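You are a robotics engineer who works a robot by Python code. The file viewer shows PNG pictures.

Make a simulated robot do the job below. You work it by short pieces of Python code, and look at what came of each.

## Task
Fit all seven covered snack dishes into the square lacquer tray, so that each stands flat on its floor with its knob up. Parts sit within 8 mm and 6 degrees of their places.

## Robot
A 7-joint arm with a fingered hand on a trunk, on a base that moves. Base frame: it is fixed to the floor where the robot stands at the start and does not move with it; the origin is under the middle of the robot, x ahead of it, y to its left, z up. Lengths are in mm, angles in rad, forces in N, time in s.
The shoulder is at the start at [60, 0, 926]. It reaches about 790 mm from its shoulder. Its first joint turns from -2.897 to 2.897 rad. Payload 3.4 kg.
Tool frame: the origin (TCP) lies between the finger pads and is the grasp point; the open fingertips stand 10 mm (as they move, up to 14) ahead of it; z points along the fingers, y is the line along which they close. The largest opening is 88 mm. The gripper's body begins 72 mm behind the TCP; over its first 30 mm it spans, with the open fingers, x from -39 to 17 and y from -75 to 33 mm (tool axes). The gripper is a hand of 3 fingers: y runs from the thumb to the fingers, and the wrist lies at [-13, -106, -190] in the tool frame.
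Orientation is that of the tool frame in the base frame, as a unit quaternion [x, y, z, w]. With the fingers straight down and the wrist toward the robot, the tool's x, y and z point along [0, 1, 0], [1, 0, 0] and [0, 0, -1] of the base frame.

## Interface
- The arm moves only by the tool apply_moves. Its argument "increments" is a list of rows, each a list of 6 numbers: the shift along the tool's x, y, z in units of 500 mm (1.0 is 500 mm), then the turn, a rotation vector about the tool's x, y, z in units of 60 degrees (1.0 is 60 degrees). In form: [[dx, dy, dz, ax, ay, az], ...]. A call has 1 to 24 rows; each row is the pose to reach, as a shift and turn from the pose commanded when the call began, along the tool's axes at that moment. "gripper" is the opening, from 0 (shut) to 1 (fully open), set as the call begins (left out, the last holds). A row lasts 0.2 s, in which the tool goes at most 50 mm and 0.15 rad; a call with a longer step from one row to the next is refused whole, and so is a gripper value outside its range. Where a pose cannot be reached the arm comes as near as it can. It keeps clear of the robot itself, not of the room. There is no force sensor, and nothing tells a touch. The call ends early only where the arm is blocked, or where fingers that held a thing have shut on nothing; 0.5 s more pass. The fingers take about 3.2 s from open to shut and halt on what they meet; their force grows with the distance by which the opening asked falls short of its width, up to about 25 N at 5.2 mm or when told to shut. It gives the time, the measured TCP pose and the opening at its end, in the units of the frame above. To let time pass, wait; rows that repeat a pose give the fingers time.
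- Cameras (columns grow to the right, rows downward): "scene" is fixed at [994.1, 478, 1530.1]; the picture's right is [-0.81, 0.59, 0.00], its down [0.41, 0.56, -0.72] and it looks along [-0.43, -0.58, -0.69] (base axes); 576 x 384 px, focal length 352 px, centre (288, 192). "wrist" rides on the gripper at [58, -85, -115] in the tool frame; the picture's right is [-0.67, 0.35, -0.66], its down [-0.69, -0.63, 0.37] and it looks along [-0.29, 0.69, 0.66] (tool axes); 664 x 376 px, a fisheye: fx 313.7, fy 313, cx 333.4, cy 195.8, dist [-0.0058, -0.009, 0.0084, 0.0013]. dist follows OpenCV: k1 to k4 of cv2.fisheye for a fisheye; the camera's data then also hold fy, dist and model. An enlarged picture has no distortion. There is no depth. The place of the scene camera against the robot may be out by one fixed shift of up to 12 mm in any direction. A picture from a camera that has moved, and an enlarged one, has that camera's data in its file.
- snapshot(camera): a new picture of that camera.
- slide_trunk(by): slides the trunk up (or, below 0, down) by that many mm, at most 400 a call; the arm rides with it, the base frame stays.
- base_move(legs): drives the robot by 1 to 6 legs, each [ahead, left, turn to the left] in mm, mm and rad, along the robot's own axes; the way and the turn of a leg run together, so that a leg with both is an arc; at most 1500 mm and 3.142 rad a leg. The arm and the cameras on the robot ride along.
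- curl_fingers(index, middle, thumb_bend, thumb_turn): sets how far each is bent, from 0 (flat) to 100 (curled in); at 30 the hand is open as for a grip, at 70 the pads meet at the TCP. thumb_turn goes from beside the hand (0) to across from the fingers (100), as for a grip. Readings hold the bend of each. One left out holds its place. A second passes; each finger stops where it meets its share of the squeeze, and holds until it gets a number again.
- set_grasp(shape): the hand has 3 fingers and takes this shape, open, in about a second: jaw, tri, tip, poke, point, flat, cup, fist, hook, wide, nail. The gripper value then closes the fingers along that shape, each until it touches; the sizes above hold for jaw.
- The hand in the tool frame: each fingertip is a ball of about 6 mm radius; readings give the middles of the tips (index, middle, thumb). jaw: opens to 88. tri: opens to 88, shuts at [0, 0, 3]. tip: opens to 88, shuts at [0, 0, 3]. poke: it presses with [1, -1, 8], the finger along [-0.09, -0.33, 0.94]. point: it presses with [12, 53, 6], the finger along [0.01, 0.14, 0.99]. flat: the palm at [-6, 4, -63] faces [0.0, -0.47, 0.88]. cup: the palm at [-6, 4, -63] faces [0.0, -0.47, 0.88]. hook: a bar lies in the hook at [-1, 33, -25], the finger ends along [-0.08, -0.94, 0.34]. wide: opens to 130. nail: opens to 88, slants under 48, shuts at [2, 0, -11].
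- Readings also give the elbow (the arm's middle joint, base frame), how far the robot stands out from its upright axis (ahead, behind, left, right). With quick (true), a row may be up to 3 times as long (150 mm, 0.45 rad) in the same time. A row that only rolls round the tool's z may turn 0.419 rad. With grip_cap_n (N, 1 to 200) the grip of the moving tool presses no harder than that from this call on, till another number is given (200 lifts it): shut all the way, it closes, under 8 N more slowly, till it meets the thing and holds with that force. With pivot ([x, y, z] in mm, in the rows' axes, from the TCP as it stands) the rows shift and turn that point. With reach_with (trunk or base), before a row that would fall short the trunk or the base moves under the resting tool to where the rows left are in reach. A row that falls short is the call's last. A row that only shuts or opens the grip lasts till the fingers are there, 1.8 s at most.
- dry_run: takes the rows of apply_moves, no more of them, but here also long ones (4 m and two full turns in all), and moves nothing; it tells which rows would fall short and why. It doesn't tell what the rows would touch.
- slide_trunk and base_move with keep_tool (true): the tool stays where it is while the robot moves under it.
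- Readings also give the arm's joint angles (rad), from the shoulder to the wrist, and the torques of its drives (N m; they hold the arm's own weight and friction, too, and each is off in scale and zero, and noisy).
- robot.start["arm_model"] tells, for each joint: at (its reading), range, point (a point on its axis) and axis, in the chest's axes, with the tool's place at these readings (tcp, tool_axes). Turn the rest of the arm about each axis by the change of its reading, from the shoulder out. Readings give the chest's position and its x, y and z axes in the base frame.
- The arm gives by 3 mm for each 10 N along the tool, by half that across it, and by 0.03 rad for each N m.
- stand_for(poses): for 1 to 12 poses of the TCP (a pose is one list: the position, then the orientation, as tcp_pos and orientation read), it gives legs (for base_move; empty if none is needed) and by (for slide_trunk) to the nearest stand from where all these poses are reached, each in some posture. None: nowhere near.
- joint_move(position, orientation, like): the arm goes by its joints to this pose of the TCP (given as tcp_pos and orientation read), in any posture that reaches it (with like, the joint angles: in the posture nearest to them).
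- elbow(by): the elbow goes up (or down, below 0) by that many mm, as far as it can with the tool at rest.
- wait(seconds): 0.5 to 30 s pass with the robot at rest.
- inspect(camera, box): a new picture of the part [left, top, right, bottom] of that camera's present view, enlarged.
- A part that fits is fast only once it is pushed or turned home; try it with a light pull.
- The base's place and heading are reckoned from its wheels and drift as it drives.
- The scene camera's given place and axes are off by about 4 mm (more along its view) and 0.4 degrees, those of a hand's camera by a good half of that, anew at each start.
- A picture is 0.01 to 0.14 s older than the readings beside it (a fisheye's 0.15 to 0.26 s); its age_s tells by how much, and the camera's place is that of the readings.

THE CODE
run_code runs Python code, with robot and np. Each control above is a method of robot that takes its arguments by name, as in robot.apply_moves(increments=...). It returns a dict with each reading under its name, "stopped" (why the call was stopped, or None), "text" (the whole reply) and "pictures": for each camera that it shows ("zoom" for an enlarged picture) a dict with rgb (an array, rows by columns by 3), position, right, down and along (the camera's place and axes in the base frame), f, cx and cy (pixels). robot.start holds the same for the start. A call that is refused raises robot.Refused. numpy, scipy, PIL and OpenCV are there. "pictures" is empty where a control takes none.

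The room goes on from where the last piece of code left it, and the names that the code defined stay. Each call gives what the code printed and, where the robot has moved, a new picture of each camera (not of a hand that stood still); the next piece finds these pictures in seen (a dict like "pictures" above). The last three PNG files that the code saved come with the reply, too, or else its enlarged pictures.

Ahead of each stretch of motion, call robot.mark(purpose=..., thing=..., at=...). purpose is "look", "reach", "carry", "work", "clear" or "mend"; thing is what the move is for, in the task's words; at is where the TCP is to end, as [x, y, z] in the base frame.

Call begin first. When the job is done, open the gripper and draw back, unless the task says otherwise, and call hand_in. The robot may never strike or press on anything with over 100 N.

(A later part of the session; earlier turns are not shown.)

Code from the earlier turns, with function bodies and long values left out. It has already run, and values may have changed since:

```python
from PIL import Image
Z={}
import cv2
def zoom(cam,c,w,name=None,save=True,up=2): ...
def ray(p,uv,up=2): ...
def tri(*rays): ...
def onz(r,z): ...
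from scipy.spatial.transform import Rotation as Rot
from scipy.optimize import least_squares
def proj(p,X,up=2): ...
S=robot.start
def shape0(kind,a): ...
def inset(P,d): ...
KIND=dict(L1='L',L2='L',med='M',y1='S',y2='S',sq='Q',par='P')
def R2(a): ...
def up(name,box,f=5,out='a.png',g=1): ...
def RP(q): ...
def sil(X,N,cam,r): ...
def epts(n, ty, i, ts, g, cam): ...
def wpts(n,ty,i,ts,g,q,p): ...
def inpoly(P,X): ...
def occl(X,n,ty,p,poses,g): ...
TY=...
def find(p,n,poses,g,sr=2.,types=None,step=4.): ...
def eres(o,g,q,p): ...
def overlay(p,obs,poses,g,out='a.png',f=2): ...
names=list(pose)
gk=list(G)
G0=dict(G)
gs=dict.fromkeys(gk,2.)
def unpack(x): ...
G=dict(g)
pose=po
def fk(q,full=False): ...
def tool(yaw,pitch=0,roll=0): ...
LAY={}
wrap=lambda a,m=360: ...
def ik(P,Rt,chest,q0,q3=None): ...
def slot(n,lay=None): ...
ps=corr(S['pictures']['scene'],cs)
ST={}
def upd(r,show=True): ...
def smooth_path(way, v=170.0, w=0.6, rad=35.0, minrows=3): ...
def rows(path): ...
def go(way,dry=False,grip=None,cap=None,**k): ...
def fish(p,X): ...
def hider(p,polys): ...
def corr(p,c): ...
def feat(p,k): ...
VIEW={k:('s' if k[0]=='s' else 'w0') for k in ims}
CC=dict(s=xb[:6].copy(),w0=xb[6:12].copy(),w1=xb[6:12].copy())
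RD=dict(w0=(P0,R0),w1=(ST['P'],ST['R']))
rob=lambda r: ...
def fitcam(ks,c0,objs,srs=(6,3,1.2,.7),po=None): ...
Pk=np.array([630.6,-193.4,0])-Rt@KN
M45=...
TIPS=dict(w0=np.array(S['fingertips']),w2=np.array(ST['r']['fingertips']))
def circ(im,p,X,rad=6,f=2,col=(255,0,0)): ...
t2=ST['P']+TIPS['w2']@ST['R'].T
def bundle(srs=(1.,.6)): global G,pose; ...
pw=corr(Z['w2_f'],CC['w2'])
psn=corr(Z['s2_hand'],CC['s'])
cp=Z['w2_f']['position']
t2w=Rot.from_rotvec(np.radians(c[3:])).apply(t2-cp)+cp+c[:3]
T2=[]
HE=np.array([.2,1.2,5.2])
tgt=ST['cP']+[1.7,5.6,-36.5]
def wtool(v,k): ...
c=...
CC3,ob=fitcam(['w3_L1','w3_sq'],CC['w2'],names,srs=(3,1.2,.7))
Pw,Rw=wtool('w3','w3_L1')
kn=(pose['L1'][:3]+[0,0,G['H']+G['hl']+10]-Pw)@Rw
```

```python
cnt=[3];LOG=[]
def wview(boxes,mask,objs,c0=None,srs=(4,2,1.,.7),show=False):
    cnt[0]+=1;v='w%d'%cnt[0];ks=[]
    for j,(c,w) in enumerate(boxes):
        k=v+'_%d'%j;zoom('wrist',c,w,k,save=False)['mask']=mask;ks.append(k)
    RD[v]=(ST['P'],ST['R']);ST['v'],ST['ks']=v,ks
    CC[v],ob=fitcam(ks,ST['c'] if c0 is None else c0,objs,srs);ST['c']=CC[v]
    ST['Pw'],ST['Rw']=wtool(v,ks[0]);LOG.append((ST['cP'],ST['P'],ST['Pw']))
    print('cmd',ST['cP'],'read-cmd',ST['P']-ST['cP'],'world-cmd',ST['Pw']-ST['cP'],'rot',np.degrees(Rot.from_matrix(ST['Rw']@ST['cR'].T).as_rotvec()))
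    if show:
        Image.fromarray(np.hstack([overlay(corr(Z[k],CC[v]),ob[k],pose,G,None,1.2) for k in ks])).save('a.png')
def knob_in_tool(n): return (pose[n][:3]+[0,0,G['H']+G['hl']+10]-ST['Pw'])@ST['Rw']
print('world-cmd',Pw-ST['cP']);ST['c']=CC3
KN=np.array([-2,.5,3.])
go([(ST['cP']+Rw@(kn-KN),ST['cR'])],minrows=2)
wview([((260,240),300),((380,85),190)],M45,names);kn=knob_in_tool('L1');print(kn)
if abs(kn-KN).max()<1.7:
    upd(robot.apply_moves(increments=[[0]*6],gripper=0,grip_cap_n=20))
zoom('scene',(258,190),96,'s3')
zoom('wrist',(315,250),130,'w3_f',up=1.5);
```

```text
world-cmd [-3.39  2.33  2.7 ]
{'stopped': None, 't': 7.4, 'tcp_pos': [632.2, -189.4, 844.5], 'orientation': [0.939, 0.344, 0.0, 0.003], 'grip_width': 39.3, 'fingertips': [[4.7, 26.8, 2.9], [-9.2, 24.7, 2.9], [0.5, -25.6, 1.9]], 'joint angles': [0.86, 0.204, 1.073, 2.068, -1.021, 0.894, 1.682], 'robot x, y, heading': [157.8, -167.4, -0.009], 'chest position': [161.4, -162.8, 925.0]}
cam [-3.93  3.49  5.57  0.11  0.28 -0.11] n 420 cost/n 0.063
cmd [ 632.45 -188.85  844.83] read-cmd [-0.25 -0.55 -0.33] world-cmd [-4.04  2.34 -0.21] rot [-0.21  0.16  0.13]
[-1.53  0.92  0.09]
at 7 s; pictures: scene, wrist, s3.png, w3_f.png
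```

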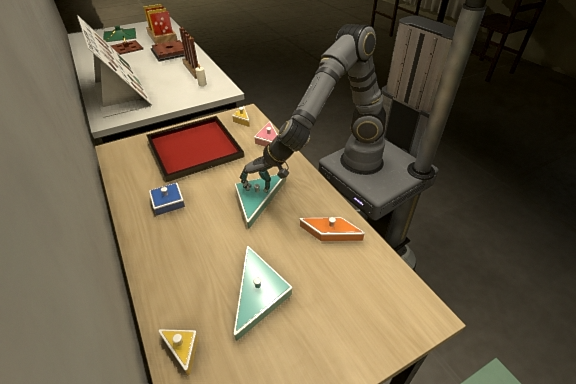

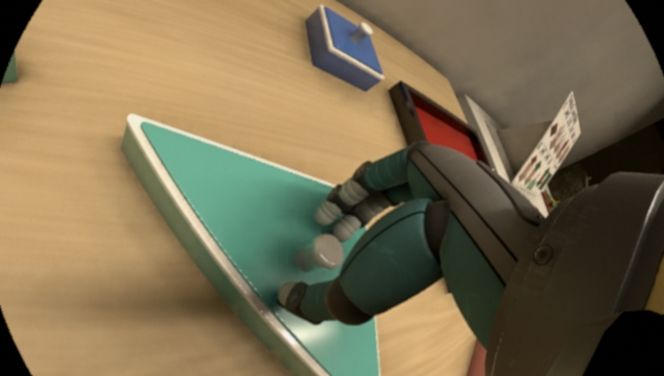

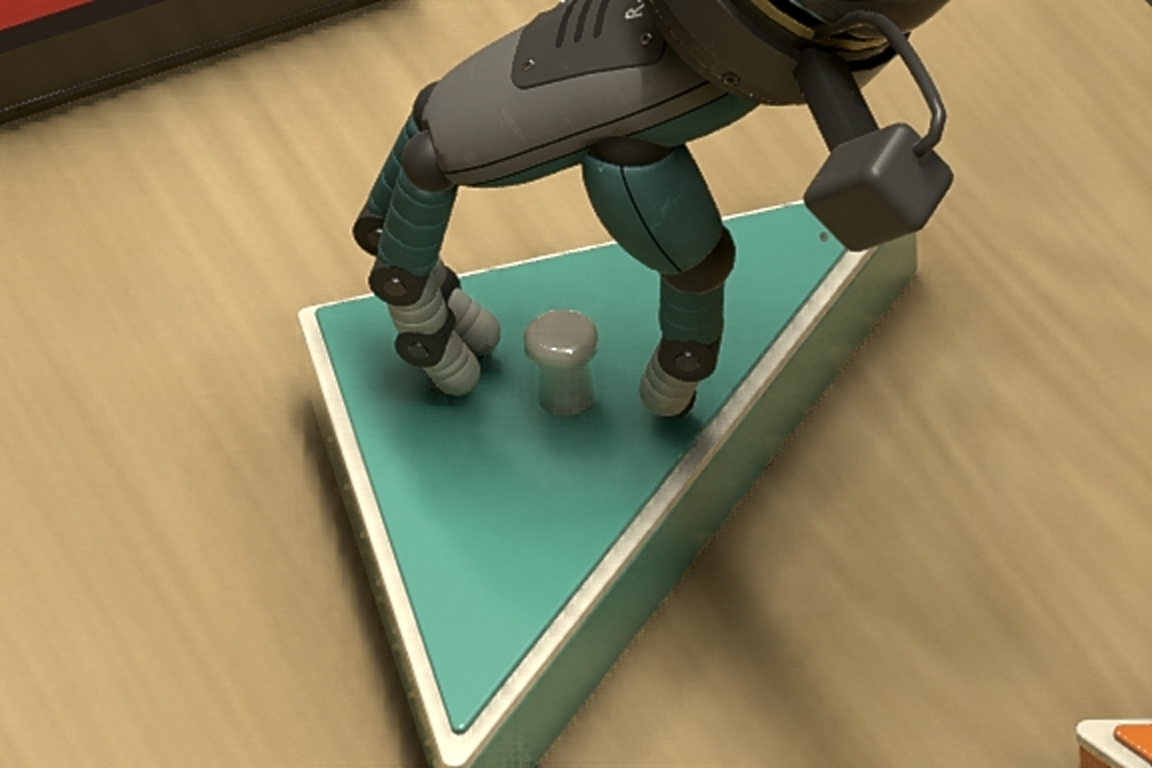

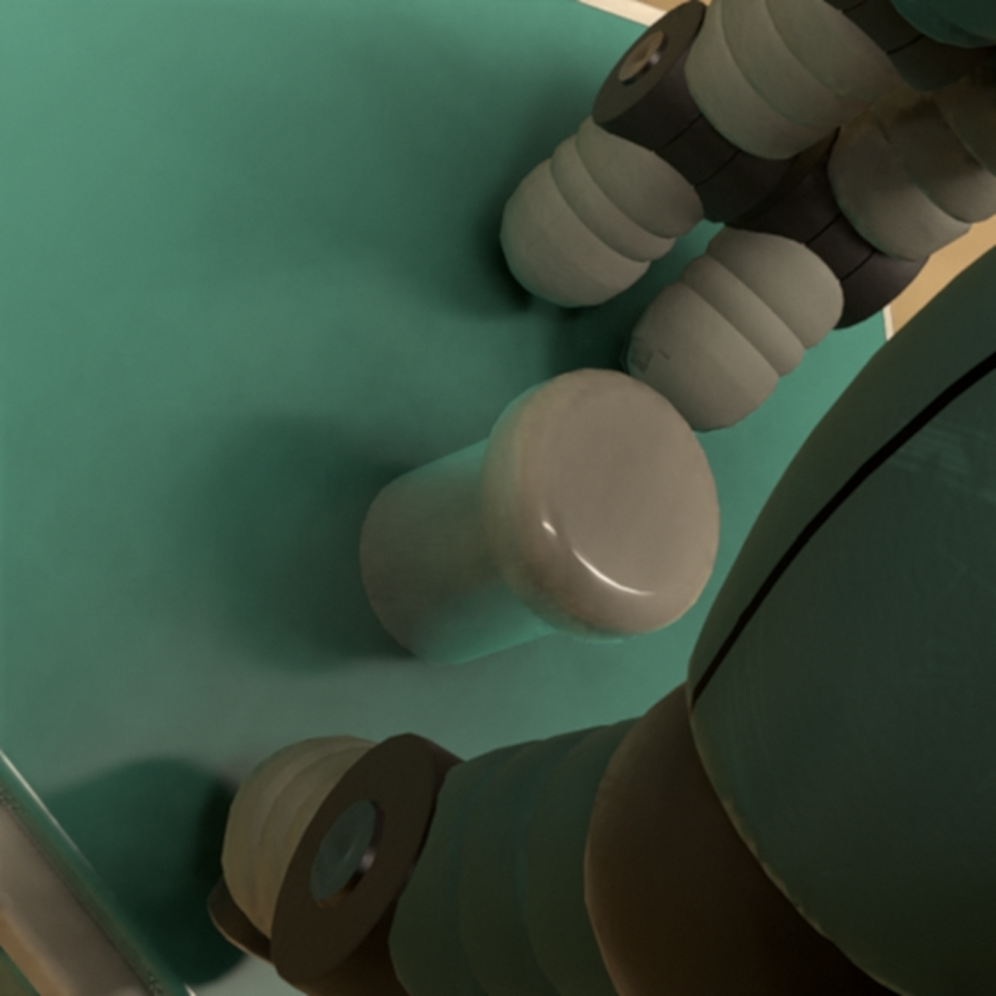

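```python
def camR(p): 
    U,_,Vt=np.linalg.svd(np.stack([p['right'],p['down'],p['along']],1));return U@Vt
vk=dict(w0='w_L1',w1='w1_L1',w2='w2_L1',w3='w3_L1',w4='w4_0');Rs=[]
for v,k in vk.items():
    P,Rm=RD[v];Rs.append(Rm.T@camR(Z[k]));print(v,(Z[k]['position']-P)@Rm)
RTC=Rot.from_matrix(Rs).mean().as_matrix();print(np.degrees((Rot.from_matrix(Rs)*Rot.from_matrix(RTC).inv()).as_rotvec()))
p=corr(Z['w2_L1'],CC['w2']);Rw=camR(p)@RTC.T;Pw=(np.array(T2)-TIPS['w2']@Rw.T).mean(0);PTC=(p['position']-Pw)@Rw;print(PTC)
def wtool(v,k):
    p=corr(Z[k],CC[v]);Rw=camR(p)@RTC.T;return p['position']-Rw@PTC,Rw
for v,cmd in (('w2',np.r_[Pk[:2],880]),('w3',tgt),('w4',ST['cP'])):
    ST['Pw'],ST['Rw']=wtool(v,vk[v]);print(v,ST['Pw'],ST['Pw']-cmd,knob_in_tool('L1'))
```

```text
w0 [  58.7  -86.7 -115.8]
w1 [  58.62  -84.5  -115.44]
w2 [  59.47  -85.85 -115.91]
w3 [  57.91  -85.86 -115.91]
w4 [  59.89  -85.88 -116.01]
[[-0.06  0.05 -0.05]
 [ 0.   -0.12 -0.04]
 [-0.    0.03  0.02]
 [ 0.04  0.01 -0.03]
 [ 0.03  0.03  0.1 ]]
[  59.26  -87.13 -121.21]
w2 [ 627.25 -192.07  883.68] [-4.56 -0.34  3.68] [ 3.08 -2.62 39.13]
w3 [ 629.   -184.77  846.03] [-4.51  1.36  2.53] [-3.09  1.88  1.51]
w4 [ 628.6  -186.21  844.54] [-3.85  2.64 -0.29] [-1.86  1.03  0.01]
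at 7 s; pictures: none, as the robot has not moved
```

```python
for k in ['w2_L1','w2_sq','w2_f','w3_L1','w3_sq','w4_0','w4_1','w3_f']: print(k,Z[k]['position'],Z[k]['along'].round(4).tolist(),Z[k]['age_s'],Z[k]['f'],Z[k]['cx'],Z[k]['cy'])
wview([((260,240),300),((380,85),190)],M45,names,show=True);print(ST['Pw'],knob_in_tool('L1'))
Image.fromarray(np.hstack([np.clip(128+2*(Z['w4_0']['rgb'].astype(int)-Z['w5_0']['rgb']),0,255),np.clip(128+2*(Z['w3_L1']['rgb'].astype(int)-Z['w5_0']['rgb']),0,255)]).astype(np.uint8)).save('b.png')
```

```text
w2_L1 [622.6 -89.  996.4] [0.2319, -0.7182, -0.656] 0.196 598.8 609.3 164.0
w2_sq [622.6 -89.  996.4] [0.2319, -0.7182, -0.656] 0.196 946.1 232.3 713.5
w2_f [622.6 -89.  996.4] [0.2319, -0.7182, -0.656] 0.196 1527.5 428.4 57.5
w3_L1 [621.9 -81.3 958.1] [0.2322, -0.7178, -0.6564] 0.198 551.1 517.8 227.0
w3_sq [621.9 -81.3 958.1] [0.2322, -0.7178, -0.6564] 0.198 926.6 159.6 712.9
w4_0 [622.2 -84.5 959.9] [0.2307, -0.7183, -0.6563] 0.215 551.1 517.8 227.0
w4_1 [622.2 -84.5 959.9] [0.2307, -0.7183, -0.6563] 0.215 926.6 159.6 712.9
w3_f [622.2 -84.5 959.9] [0.2307, -0.7183, -0.6563] 0.215 1527.5 428.4 57.5
cam [-3.95  3.38  5.5   0.11  0.27 -0.1 ] n 419 cost/n 0.054
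cmd [ 632.45 -188.85  844.83] read-cmd [-0.25 -0.55 -0.33] world-cmd [-3.83  2.55 -0.35] rot [-0.17  0.15  0.04]
[ 628.62 -186.31  844.47] [-1.82  0.95 -0.05]
at 7 s; pictures: a.png, b.png
```

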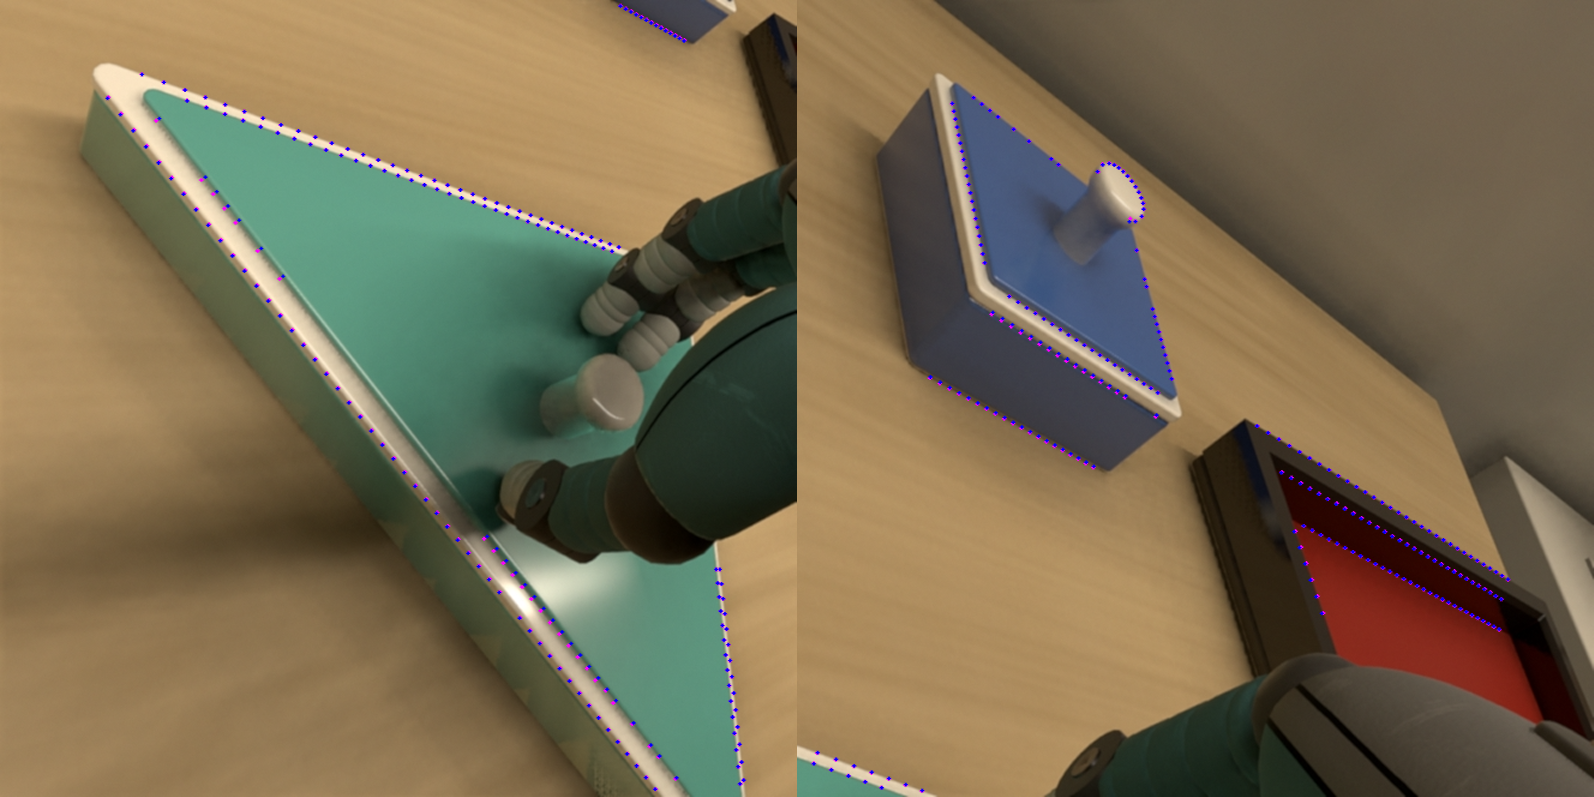

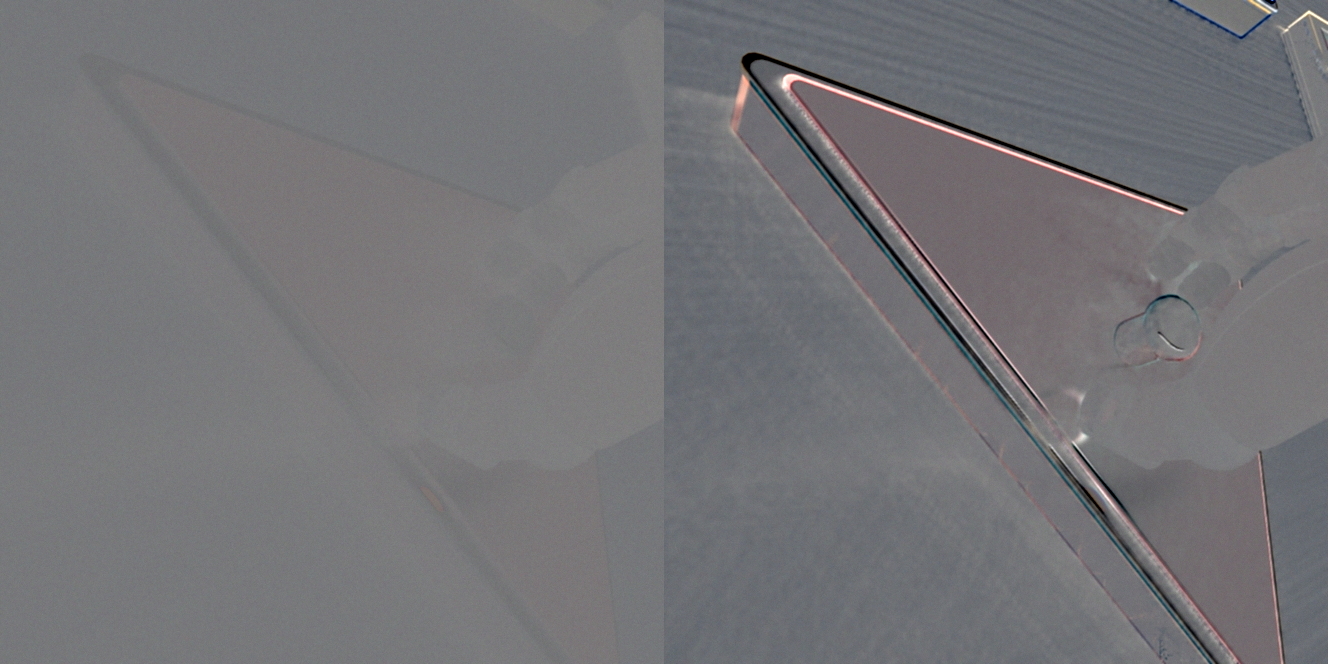

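```python
upd(robot.wait(seconds=.5))
wview([((260,240),300),((380,85),190),((315,250),130)],M45,names);print(ST['Pw'],knob_in_tool('L1'))
zoom('scene',(258,190),96,'s3',save=False)
psn=corr(Z['s3'],CC['s']);tw=ST['Pw']+TIPS['w2']@ST['Rw'].T
Image.fromarray(circ(overlay(psn,[],pose,G,None,6),psn,tw,f=6)[800:1400,1100:2300]).save('c.png')
print(proj(psn,tw,6)-(1100,800))
```

```text
{'stopped': None, 't': 7.9, 'tcp_pos': [632.3, -189.5, 844.5], 'orientation': [0.939, 0.344, 0.0, 0.003], 'grip_width': 39.3, 'fingertips': [[4.7, 26.8, 2.9], [-9.2, 24.7, 2.9], [0.5, -25.6, 1.9]], 'joint angles': [0.862, 0.204, 1.073, 2.068, -1.021, 0.894, 1.682], 'robot x, y, heading': [157.8, -167.4, -0.009], 'chest position': [161.4, -162.8, 925.0]}
cam [-4.22  2.4   6.12  0.12  0.27 -0.1 ] n 435 cost/n 0.053
cmd [ 632.45 -188.85  844.83] read-cmd [-0.15 -0.65 -0.33] world-cmd [-4.09  1.47  0.26] rot [-0.17  0.15  0.05]
[ 628.37 -187.38  845.09] [-0.93  0.29  0.56]
[[253.82 315.37]
 [334.03 205.37]
 [898.53 374.65]]
at 8 s; pictures: scene, wrist, c.png
```

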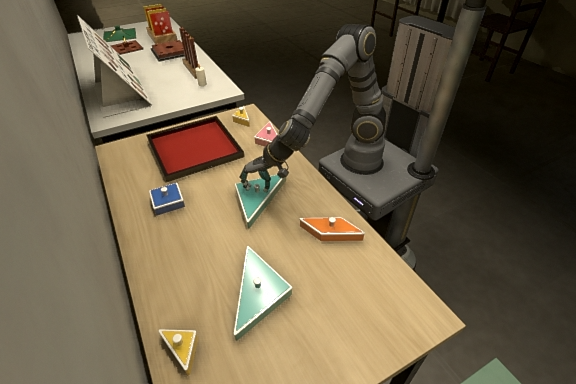

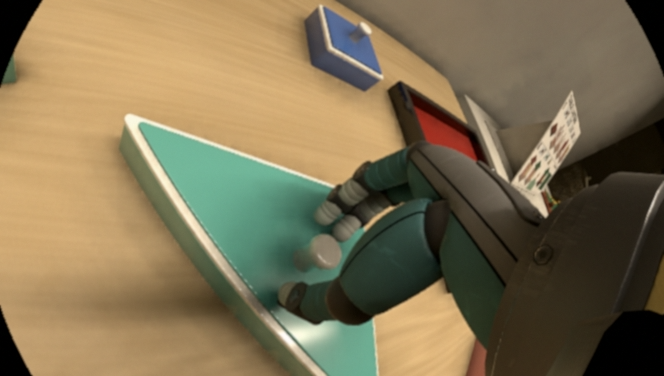

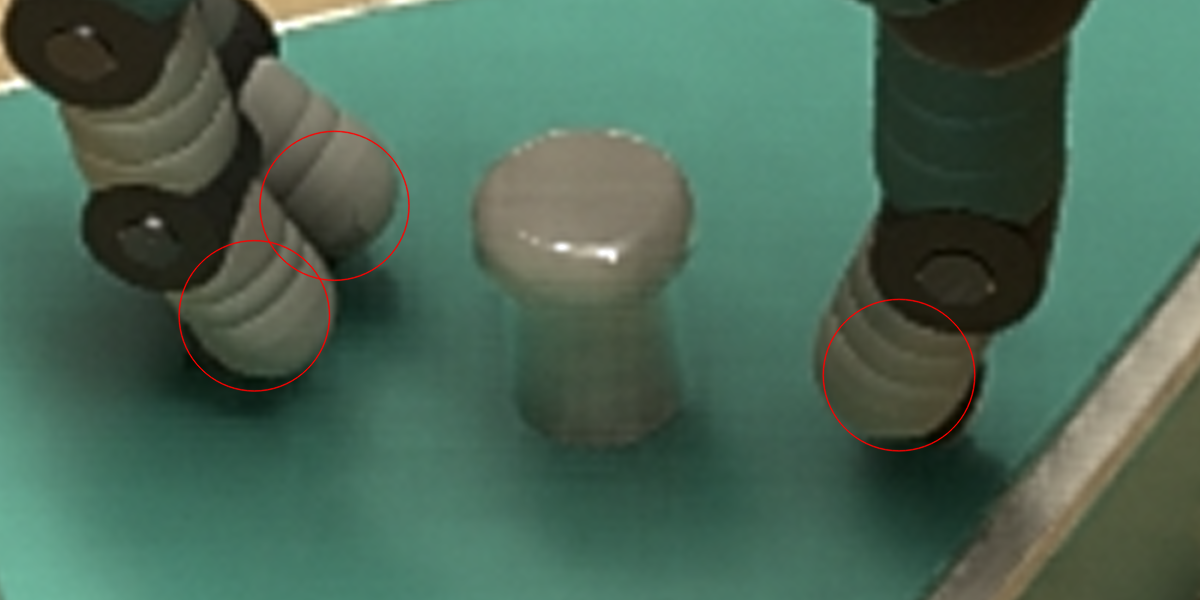

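```python
pw=corr(Z[ST['ks'][2]],ST['c']);T2=[]
for a,b in zip([(768,308),(938,477),(425,1120)],[(264,305),(326,185),(892,362)]):
    X,e=tri(ray(pw,a),ray(psn,np.add(b,(1100,800)),6));T2.append(X);print(X,e[0])
Rw=ST['Rw'];Pw=(np.array(T2)-TIPS['w2']@Rw.T).mean(0);PTC=(pw['position']-Pw)@Rw;print(PTC)
ST['Pw'],ST['Rw']=wtool(ST['v'],ST['ks'][0]);print(knob_in_tool('L1'),ST['Pw']-ST['cP'])
upd(robot.apply_moves(increments=[[0]*6],gripper=0,grip_cap_n=20))
zoom('scene',(258,190),96,'s3')
zoom('wrist',(315,250),130,'w3_f',up=1.5);
```

```text
[ 648.73 -203.69  843.7 ] [-0.  -0.1  0.1]
[ 637.35 -212.86  843.89] [-0.  -0.1  0.1]
[ 612.69 -167.01  844.73] [ 0.2 -0.3  0.2]
[  59.03  -86.89 -119.64]
[-1.17  0.53  2.13] [-4.06  1.81  1.84]
{'stopped': None, 't': 10.7, 'tcp_pos': [632.9, -189.2, 844.3], 'orientation': [0.939, 0.344, 0.0, 0.003], 'grip_width': 7.1, 'fingertips': [[5.0, 7.7, 3.3], [-9.9, 6.3, 2.4], [0.0, -11.0, 2.5]], 'joint angles': [0.862, 0.202, 1.072, 2.068, -1.021, 0.892, 1.681], 'robot x, y, heading': [157.8, -167.4, -0.009], 'chest position': [162.2, -163.3, 926.7]}
at 11 s; pictures: scene, wrist, s3.png, w3_f.png
```

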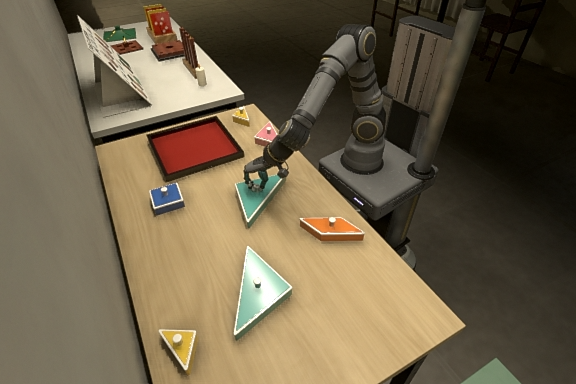

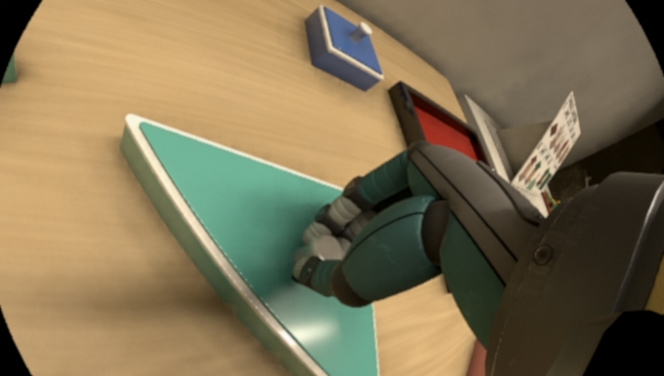

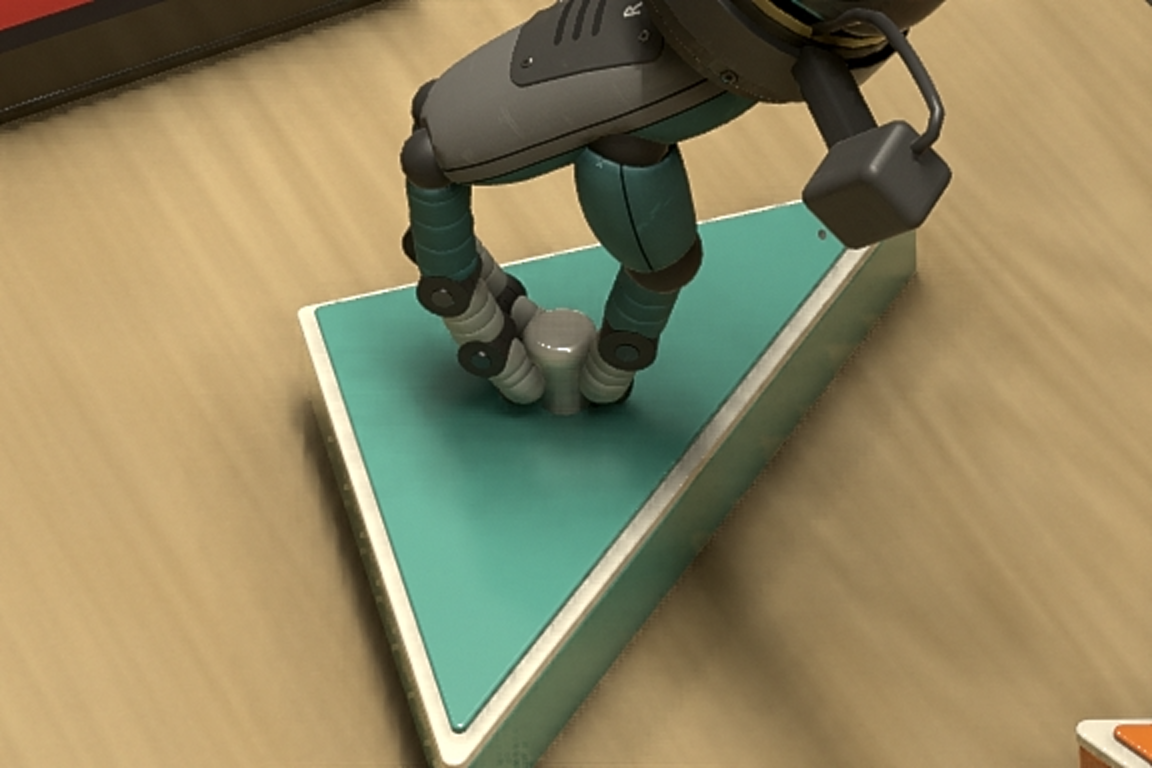

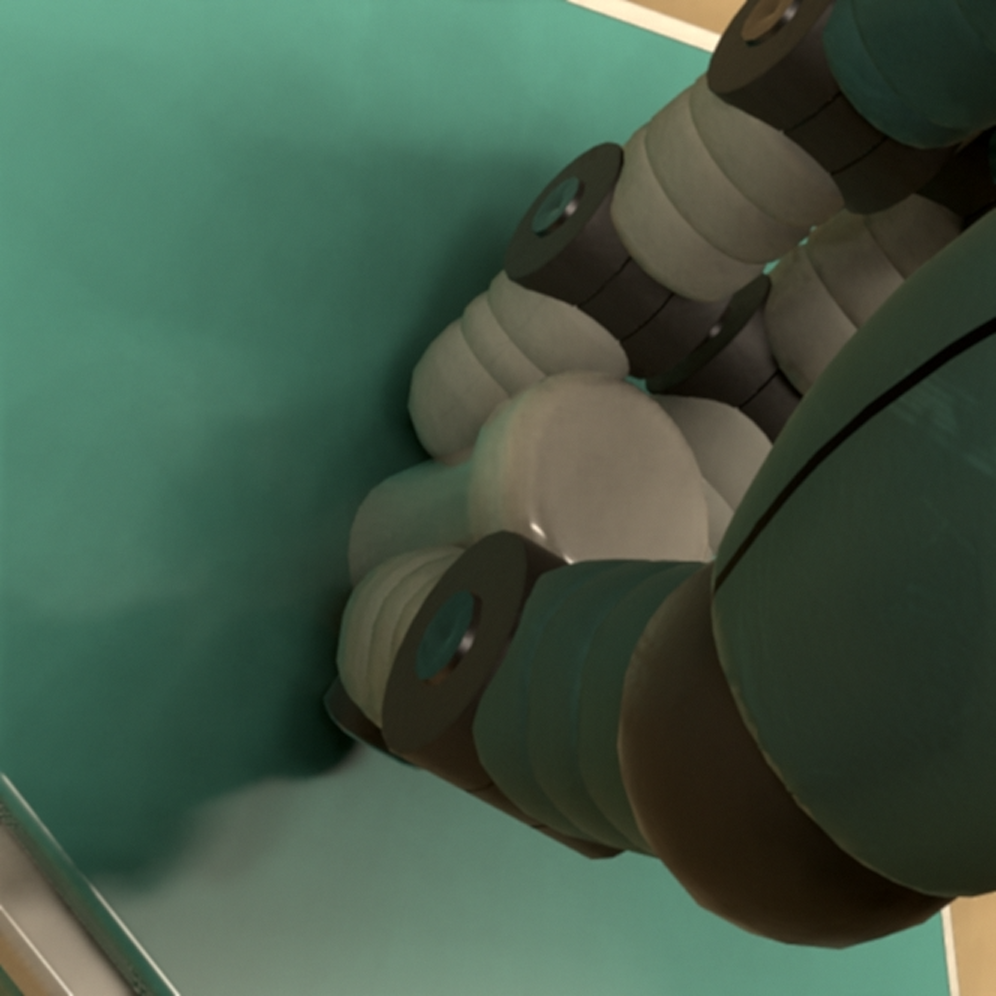

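```python
MSH=[[(296,232),(345,175),(420,133),(664,160),(664,376),(470,376),(440,285),(355,314),(325,302),(286,280),(290,250)]]
CAPS=[((-2,7,3),(-2,33,-35),17),((-2,33,-35),(-2,33,-75),22),((0,-11,3),(0,-35,-45),13),((0,-35,-45),(0,-25,-85),20),((-5,25,-80),(-10,-50,-125),33),((-12,-60,-135),(-13,-106,-190),55),((62,-95,-125),(20,-80,-150),26)]
def handhide(P,Rm):
    C=np.concatenate([np.linspace(a,b,8) for a,b,r in CAPS])@Rm.T+P;rr=np.repeat([r for a,b,r in CAPS],8);o=S['pictures']['scene']['position']+CC['s'][:3]
    def h(X):
        d=X-o;d/=np.linalg.norm(d,axis=1)[:,None]
        return (np.linalg.norm(np.cross(d[:,None],(C-o)[None]),axis=2)<rr).any(1)
    return h
def toq(P,Rm):
    z=Rm[:,2];ax=np.cross([0,0,1.],z);s=np.linalg.norm(ax);rv=ax/max(s,1e-12)*np.arcsin(s);Y=Rot.from_rotvec(rv).as_matrix().T@Rm
    return np.r_[P,np.degrees(np.arctan2(Y[1,0],Y[0,0])),np.degrees(rv[:2])]
def hold(n): ST['hP']=(pose[n][:3]-ST['Pw'])@ST['Rw'];ST['hR']=ST['Rw'].T@RP(pose[n])
def sync(): ST['dP']=ST['Pw']-ST['cP'];ST['dR']=ST['Rw']@ST['cR'].T
def cmd_for(q):
    Rw=RP(q)@ST['hR'].T;return q[:3]-Rw@ST['hP']-ST['dP'],ST['dR'].T@Rw
def intray(q):
    t=pose['tray'];return np.r_[(q[:2]-t[:2])@R2(t[3]),q[2]-t[2]-G['Tf'],wrap(q[3]-t[3]),q[4:6]@R2(t[3])]
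def fromtray(x,y,z,a):
    t=pose['tray'];return np.r_[t[:2]+R2(t[3])@[x,y],t[2]+G['Tf']+z,t[3]+a,0,0]
def rim(n,q=None):
    q=intray(pose[n]) if q is None else q
    P=inset(shape0(KIND[n],G['a']),G['d0']+2.);a=np.linspace(0,2*np.pi,32,endpoint=False)
    return (P[:,None]+2.*np.c_[np.cos(a),np.sin(a)][None]).reshape(-1,2)@R2(q[3]).T+q[:2]
ANG=np.radians(np.arange(0,360,.25));DIR=np.c_[np.cos(ANG),np.sin(ANG)]
PLACED=[]
def gaps(n,q=None):
    A=rim(n,q);o={k:G['Ti']-(A@d).max() for k,d in dict(far=(1,0),near=(-1,0),left=(0,1),right=(0,-1)).items()}
    for m in PLACED:
        if m!=n:o[m]=((rim(m)@DIR.T).min(0)-(A@DIR.T).max(0)).max()
    return {k:round(float(v),1) for k,v in o.items() if v<15}
def look(wb,mask,sc,free,held=None,srs=(4,2,1.,.7),wait=True,show=True):
    # wb: wrist boxes; sc: world points for scene zooms; free: {name: dof indices}
    if wait: upd(robot.wait(seconds=.5),False)
    cnt[0]+=1;v='w%d'%cnt[0];ks=[];kk=[]
    for j,(c,w) in enumerate(wb):
        k=v+'_%d'%j;zoom('wrist',c,w,k,save=False)['mask']=mask;ks.append(k)
    Pp,Rp=ST['cP']+ST['dP'],ST['dR']@ST['cR']
    for j,(X,w) in enumerate(sc):
        k='s'+v+'_%d'%j;zoom('scene',proj(corr(S['pictures']['scene'],CC['s']),X,1),w,k,save=False)['hide']=handhide(Pp,Rp);kk.append(k)
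    p=Z[ks[0]];c=np.r_[Pp+Rp@PTC-p['position'],np.degrees(Rot.from_matrix(Rp@RTC@camR(p).T).as_rotvec())]
    if held: pose[held]=toq(Pp+Rp@ST['hP'],Rp@ST['hR'])
    ST.update(v=v,ks=ks,kk=kk,c=c,init=(c.copy(),{n:q.copy() for n,q in pose.items()}));refit(free,srs,show)
def refit(free,srs=(1.,.7),show=True):
    v,ks,kk,c=ST['v'],ST['ks'],ST['kk'],ST['c']
    x=np.concatenate([c]+[pose[n][d] for n,d in free.items()]);xi=x.copy()
    sg=np.concatenate([[4,4,4,.5,.5,.5]]+[np.array([4,4,4,3,3,3.])[d] for n,d in free.items()])
    def unp(x):
        po=dict(pose);j=6
        for n,d in free.items(): q=po[n].copy();q[d]=x[j:j+len(d)];po[n]=q;j+=len(d)
        return po,{k:corr(Z[k],x[:6] if k in ks else CC['s']) for k in ks+kk}
    for sr in srs:
        po,cm=unp(x);ob={k:[o for n in names for o in find(cm[k],n,po,G,sr)] for k in cm}
        def res(x):
            po,cm=unp(x);r=np.concatenate([eres(o,G,po[o['n']],cm[k])*o['w'] for k in cm for o in ob[k]]);s=max(1,sr*sr)
            return np.r_[rob(r/s)*s*.4,(x-xi)/sg]
        s=least_squares(res,x,max_nfev=15);x=s.x
    po,cm=unp(x);pose.update(po);CC[v]=ST['c']=x[:6];ST['Pw'],ST['Rw']=wtool(v,ks[0]);sync();ST['ob'],ST['cm']=ob,cm
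    sd=np.sqrt(np.diag(np.linalg.inv(s.jac.T@s.jac)))
    print('n',len(s.fun),'cost/n',round(s.cost/len(s.fun),3),'dP',ST['dP'],'dR',np.degrees(Rot.from_matrix(ST['dR']).as_rotvec()),'sd',sd[:3]);j=6
    for n,d in free.items():
        print(' ',n,pose[n],'tray',intray(pose[n]),'sd',sd[j:j+len(d)],'pts',[sum(len(o['ts']) for o in ob[k] if o['n']==n) for k in cm]);j+=len(d)
    if show:
        Image.fromarray(np.hstack([overlay(cm[k],ob[k],pose,G,None,1.2) for k in ks])).save('a.png')
        if kk: Image.fromarray(np.vstack([overlay(cm[k],ob[k],pose,G,None,2) for k in kk])).save('b.png')
ALL=[0,1,2,3,4,5];FLAT=[0,1,3]
sync();look([((260,240),300),((380,85),190)],MSH,[(pose['L1'][:3]+[0,0,25],96)],{'L1':ALL},srs=(2,1,.7),wait=False,show=False);hold('L1')
l=LAY['Lb'];Ph,Rh=cmd_for(fromtray(l[0]+4,l[1],32,l[2]));print(Ph)
way=[(ST['cP']+[0,0,62],ST['cR']),(np.r_[Ph[:2],ST['cP'][2]+62],Rh),(Ph,Rh)]
go(way,dry=True,v=130)
robot.mark(purpose='carry',thing='large green triangle dish',at=(Ph-[0,0,32]).tolist())
go(way,v=130)
look([((260,240),300),((330,110),300)],MSH,[(pose['tray'][:3]+[0,0,30],114)],{'L1':ALL},held='L1')
```

```text
n 647 cost/n 0.043 dP [-4.34  1.54  1.32] dR [-0.12  0.03  0.2 ] sd [0.6  0.41 0.32]
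  L1 [ 627.48 -188.92  802.72 -152.97    0.05    0.07] tray [ -85.19  332.41   -7.08 -145.6     0.04    0.08] sd [0.17 0.35 0.34 0.07 0.12 0.19] pts [193, 11, 185]
[ 598.35 -520.05  883.9 ]
22 every row is in reach
fingertips at the last pose, as now bent (base frame): [[606.0, -515.0, 881.0], [607.0, -530.0, 882.0], [588.0, -522.0, 882.0]]
{'stopped': None, 't': 16.3, 'tcp_pos': [599.9, -520.7, 883.7], 'orientation': [0.673, 0.739, 0.002, 0.001], 'grip_width': 5.5, 'fingertips': [[8.6, 2.9, 1.3], [-9.9, 8.7, 2.6], [-3.7, -7.8, 0.6]], 'joint angles': [1.312, 0.581, 0.532, 1.346, 0.319, 0.934, -1.148], 'robot x, y, heading': [157.8, -167.4, -0.009], 'chest position': [163.1, -164.0, 925.5]}
n 745 cost/n 0.038 dP [-2.21  4.13  0.59] dR [-0.03  0.07 -0.3 ] sd [0.15 0.32 0.36]
  L1 [ 594.93 -520.48  842.65  -98.38   -0.74   -1.64] tray [-74.94  -0.58  32.85 -91.01  -0.53  -1.72] sd [1.68 3.58 3.11 2.4  1.93 2.  ] pts [0, 0, 20]
at 17 s; pictures: scene, wrist, a.png, b.png
```

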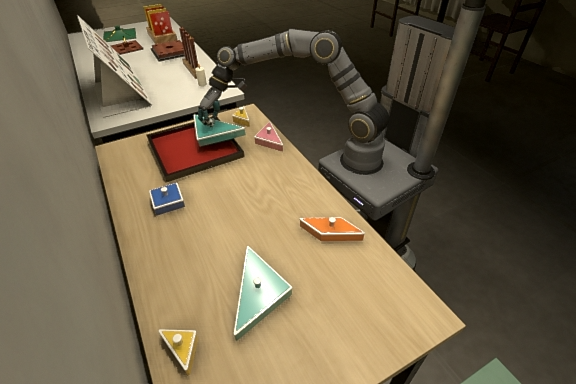

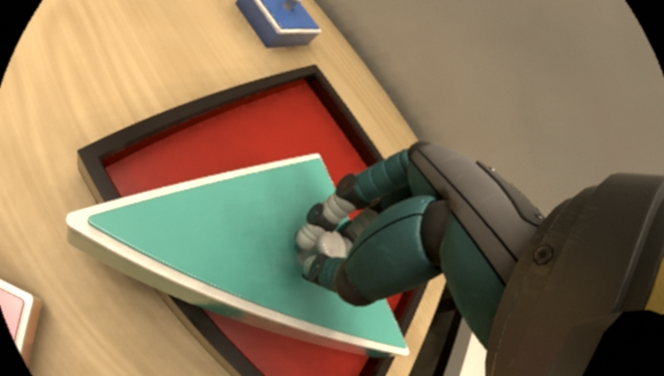

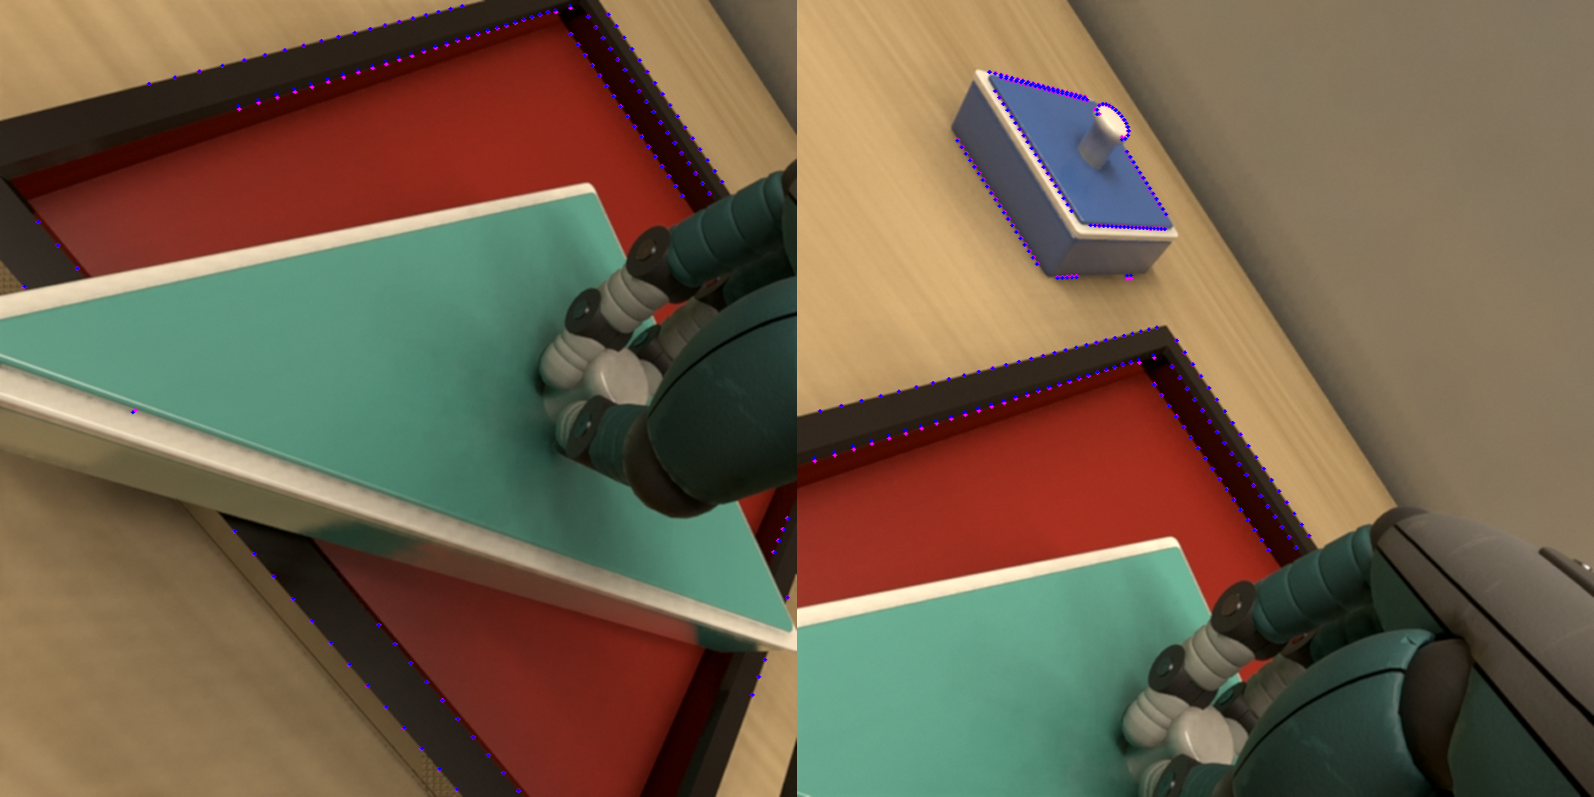

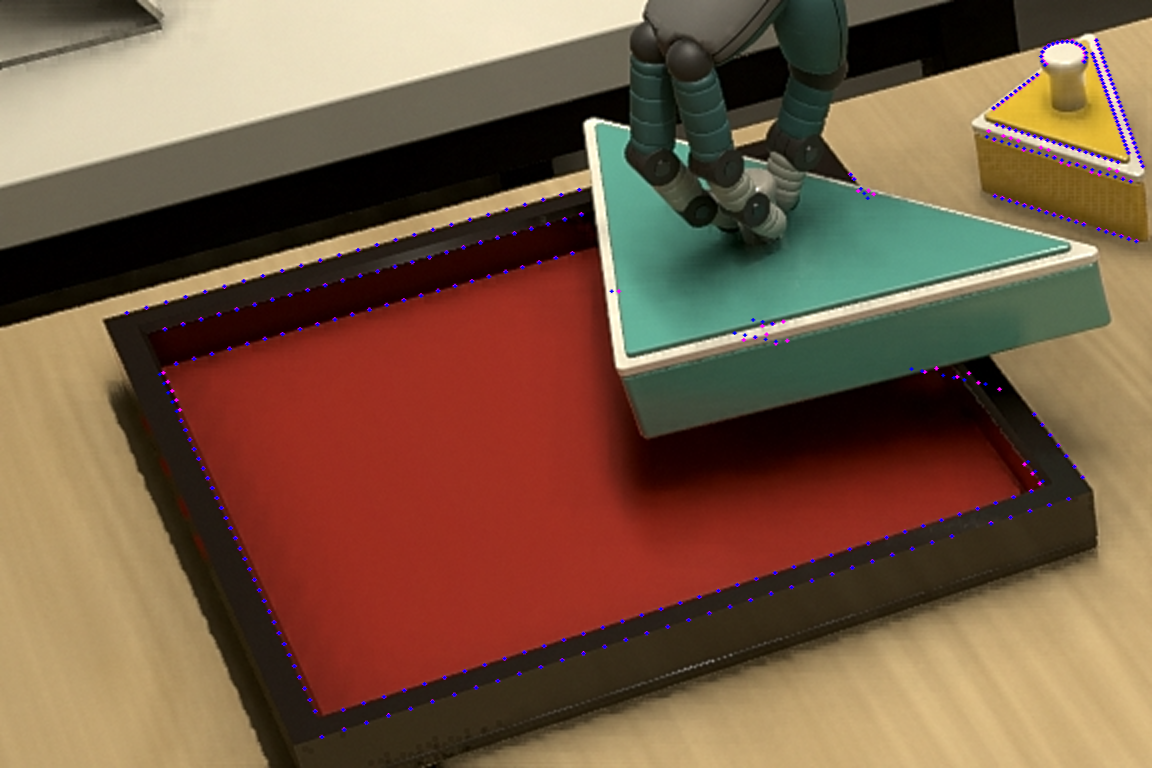

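```python
print(ST['r']['text'])
def init_from(n,corr_):
    # corr_: list of (picture key, corner index, (u,v), scale)
    C=np.c_[inset(shape0(KIND[n],G['a']),G['d0']+2),np.full(len(shape0(KIND[n],1)),G['H'])]
    def res(q): return np.r_[np.concatenate([proj(ST['cm'][k],RP(q)@C[i]+q[:3],f)-u for k,i,u,f in corr_]),q[4:]/3]
    s=least_squares(res,pose[n]);pose[n]=s.x;print(s.x,s.fun)
k=ST['kk'][0];k0=ST['ks'][0]
init_from('L1',[(k,0,(1090,251),2),(k,1,(592,124),2),(k,2,(622,364),2),(k0,2,(588,188),1.2),(k0,1,(800,640),1.2)])
refit({'L1':ALL},srs=(2,1,.7))
zoom('scene',proj(ps,ST['Pw'],1),60,'s3')
zoom('wrist',(325,240),130,'w3_f',up=1.5);
print((pose['L1'][:3]+RP(pose['L1'])@[0,0,41.4]-ST['Pw'])@ST['Rw'])
```

```text
t: 16.8
tcp_pos: [599.9, -520.7, 883.6]
orientation: [0.673, 0.739, 0.002, 0.001]
grip_width: 5.3
shape: jaw
bend: [71.0, 65.0, 67.0, 100.0]
fingertips: [[5.8, 6.4, 2.1], [-10.0, 10.7, 4.4], [-5.4, -6.5, 1.2]]
joint angles: [1.311, 0.581, 0.532, 1.346, 0.318, 0.934, -1.147]
joint torques: [0.39, -9.59, 2.97, -4.92, 0.46, -0.18, 0.08]
elbow: [281.9, -324.1, 1124.9]
trunk travel left (down, up): [-399.0, 191.0]
robot x, y, heading: [157.8, -167.4, -0.009]
stands out: [483.0, 259.0, 262.0, 431.0]
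chest position: [163.1, -164.1, 925.5]
chest axes: [[1.0, -0.0032, 0.0002], [0.0032, 1.0, 0.0004], [-0.0002, -0.0004, 1.0]]
[ 597.01 -513.08  842.55  -66.68    3.39    5.55] [ 3.15 -0.67  1.26  4.81 -1.66  2.22  1.31 -1.06  4.6   1.77  1.13  1.85]
n 1217 cost/n 0.045 dP [-1.92  4.05  0.64] dR [-0.02  0.12 -0.27] sd [0.15 0.26 0.24]
  L1 [ 597.05 -513.74  841.68  -66.04    4.15    4.61] tray [-73.71   6.38  31.88 -58.67   3.52   5.1 ] sd [0.1  0.12 0.12 0.04 0.11 0.13] pts [191, 67, 189]
[-1.09  3.85  1.71]
at 17 s; pictures: b.png, s3.png, w3_f.png
```

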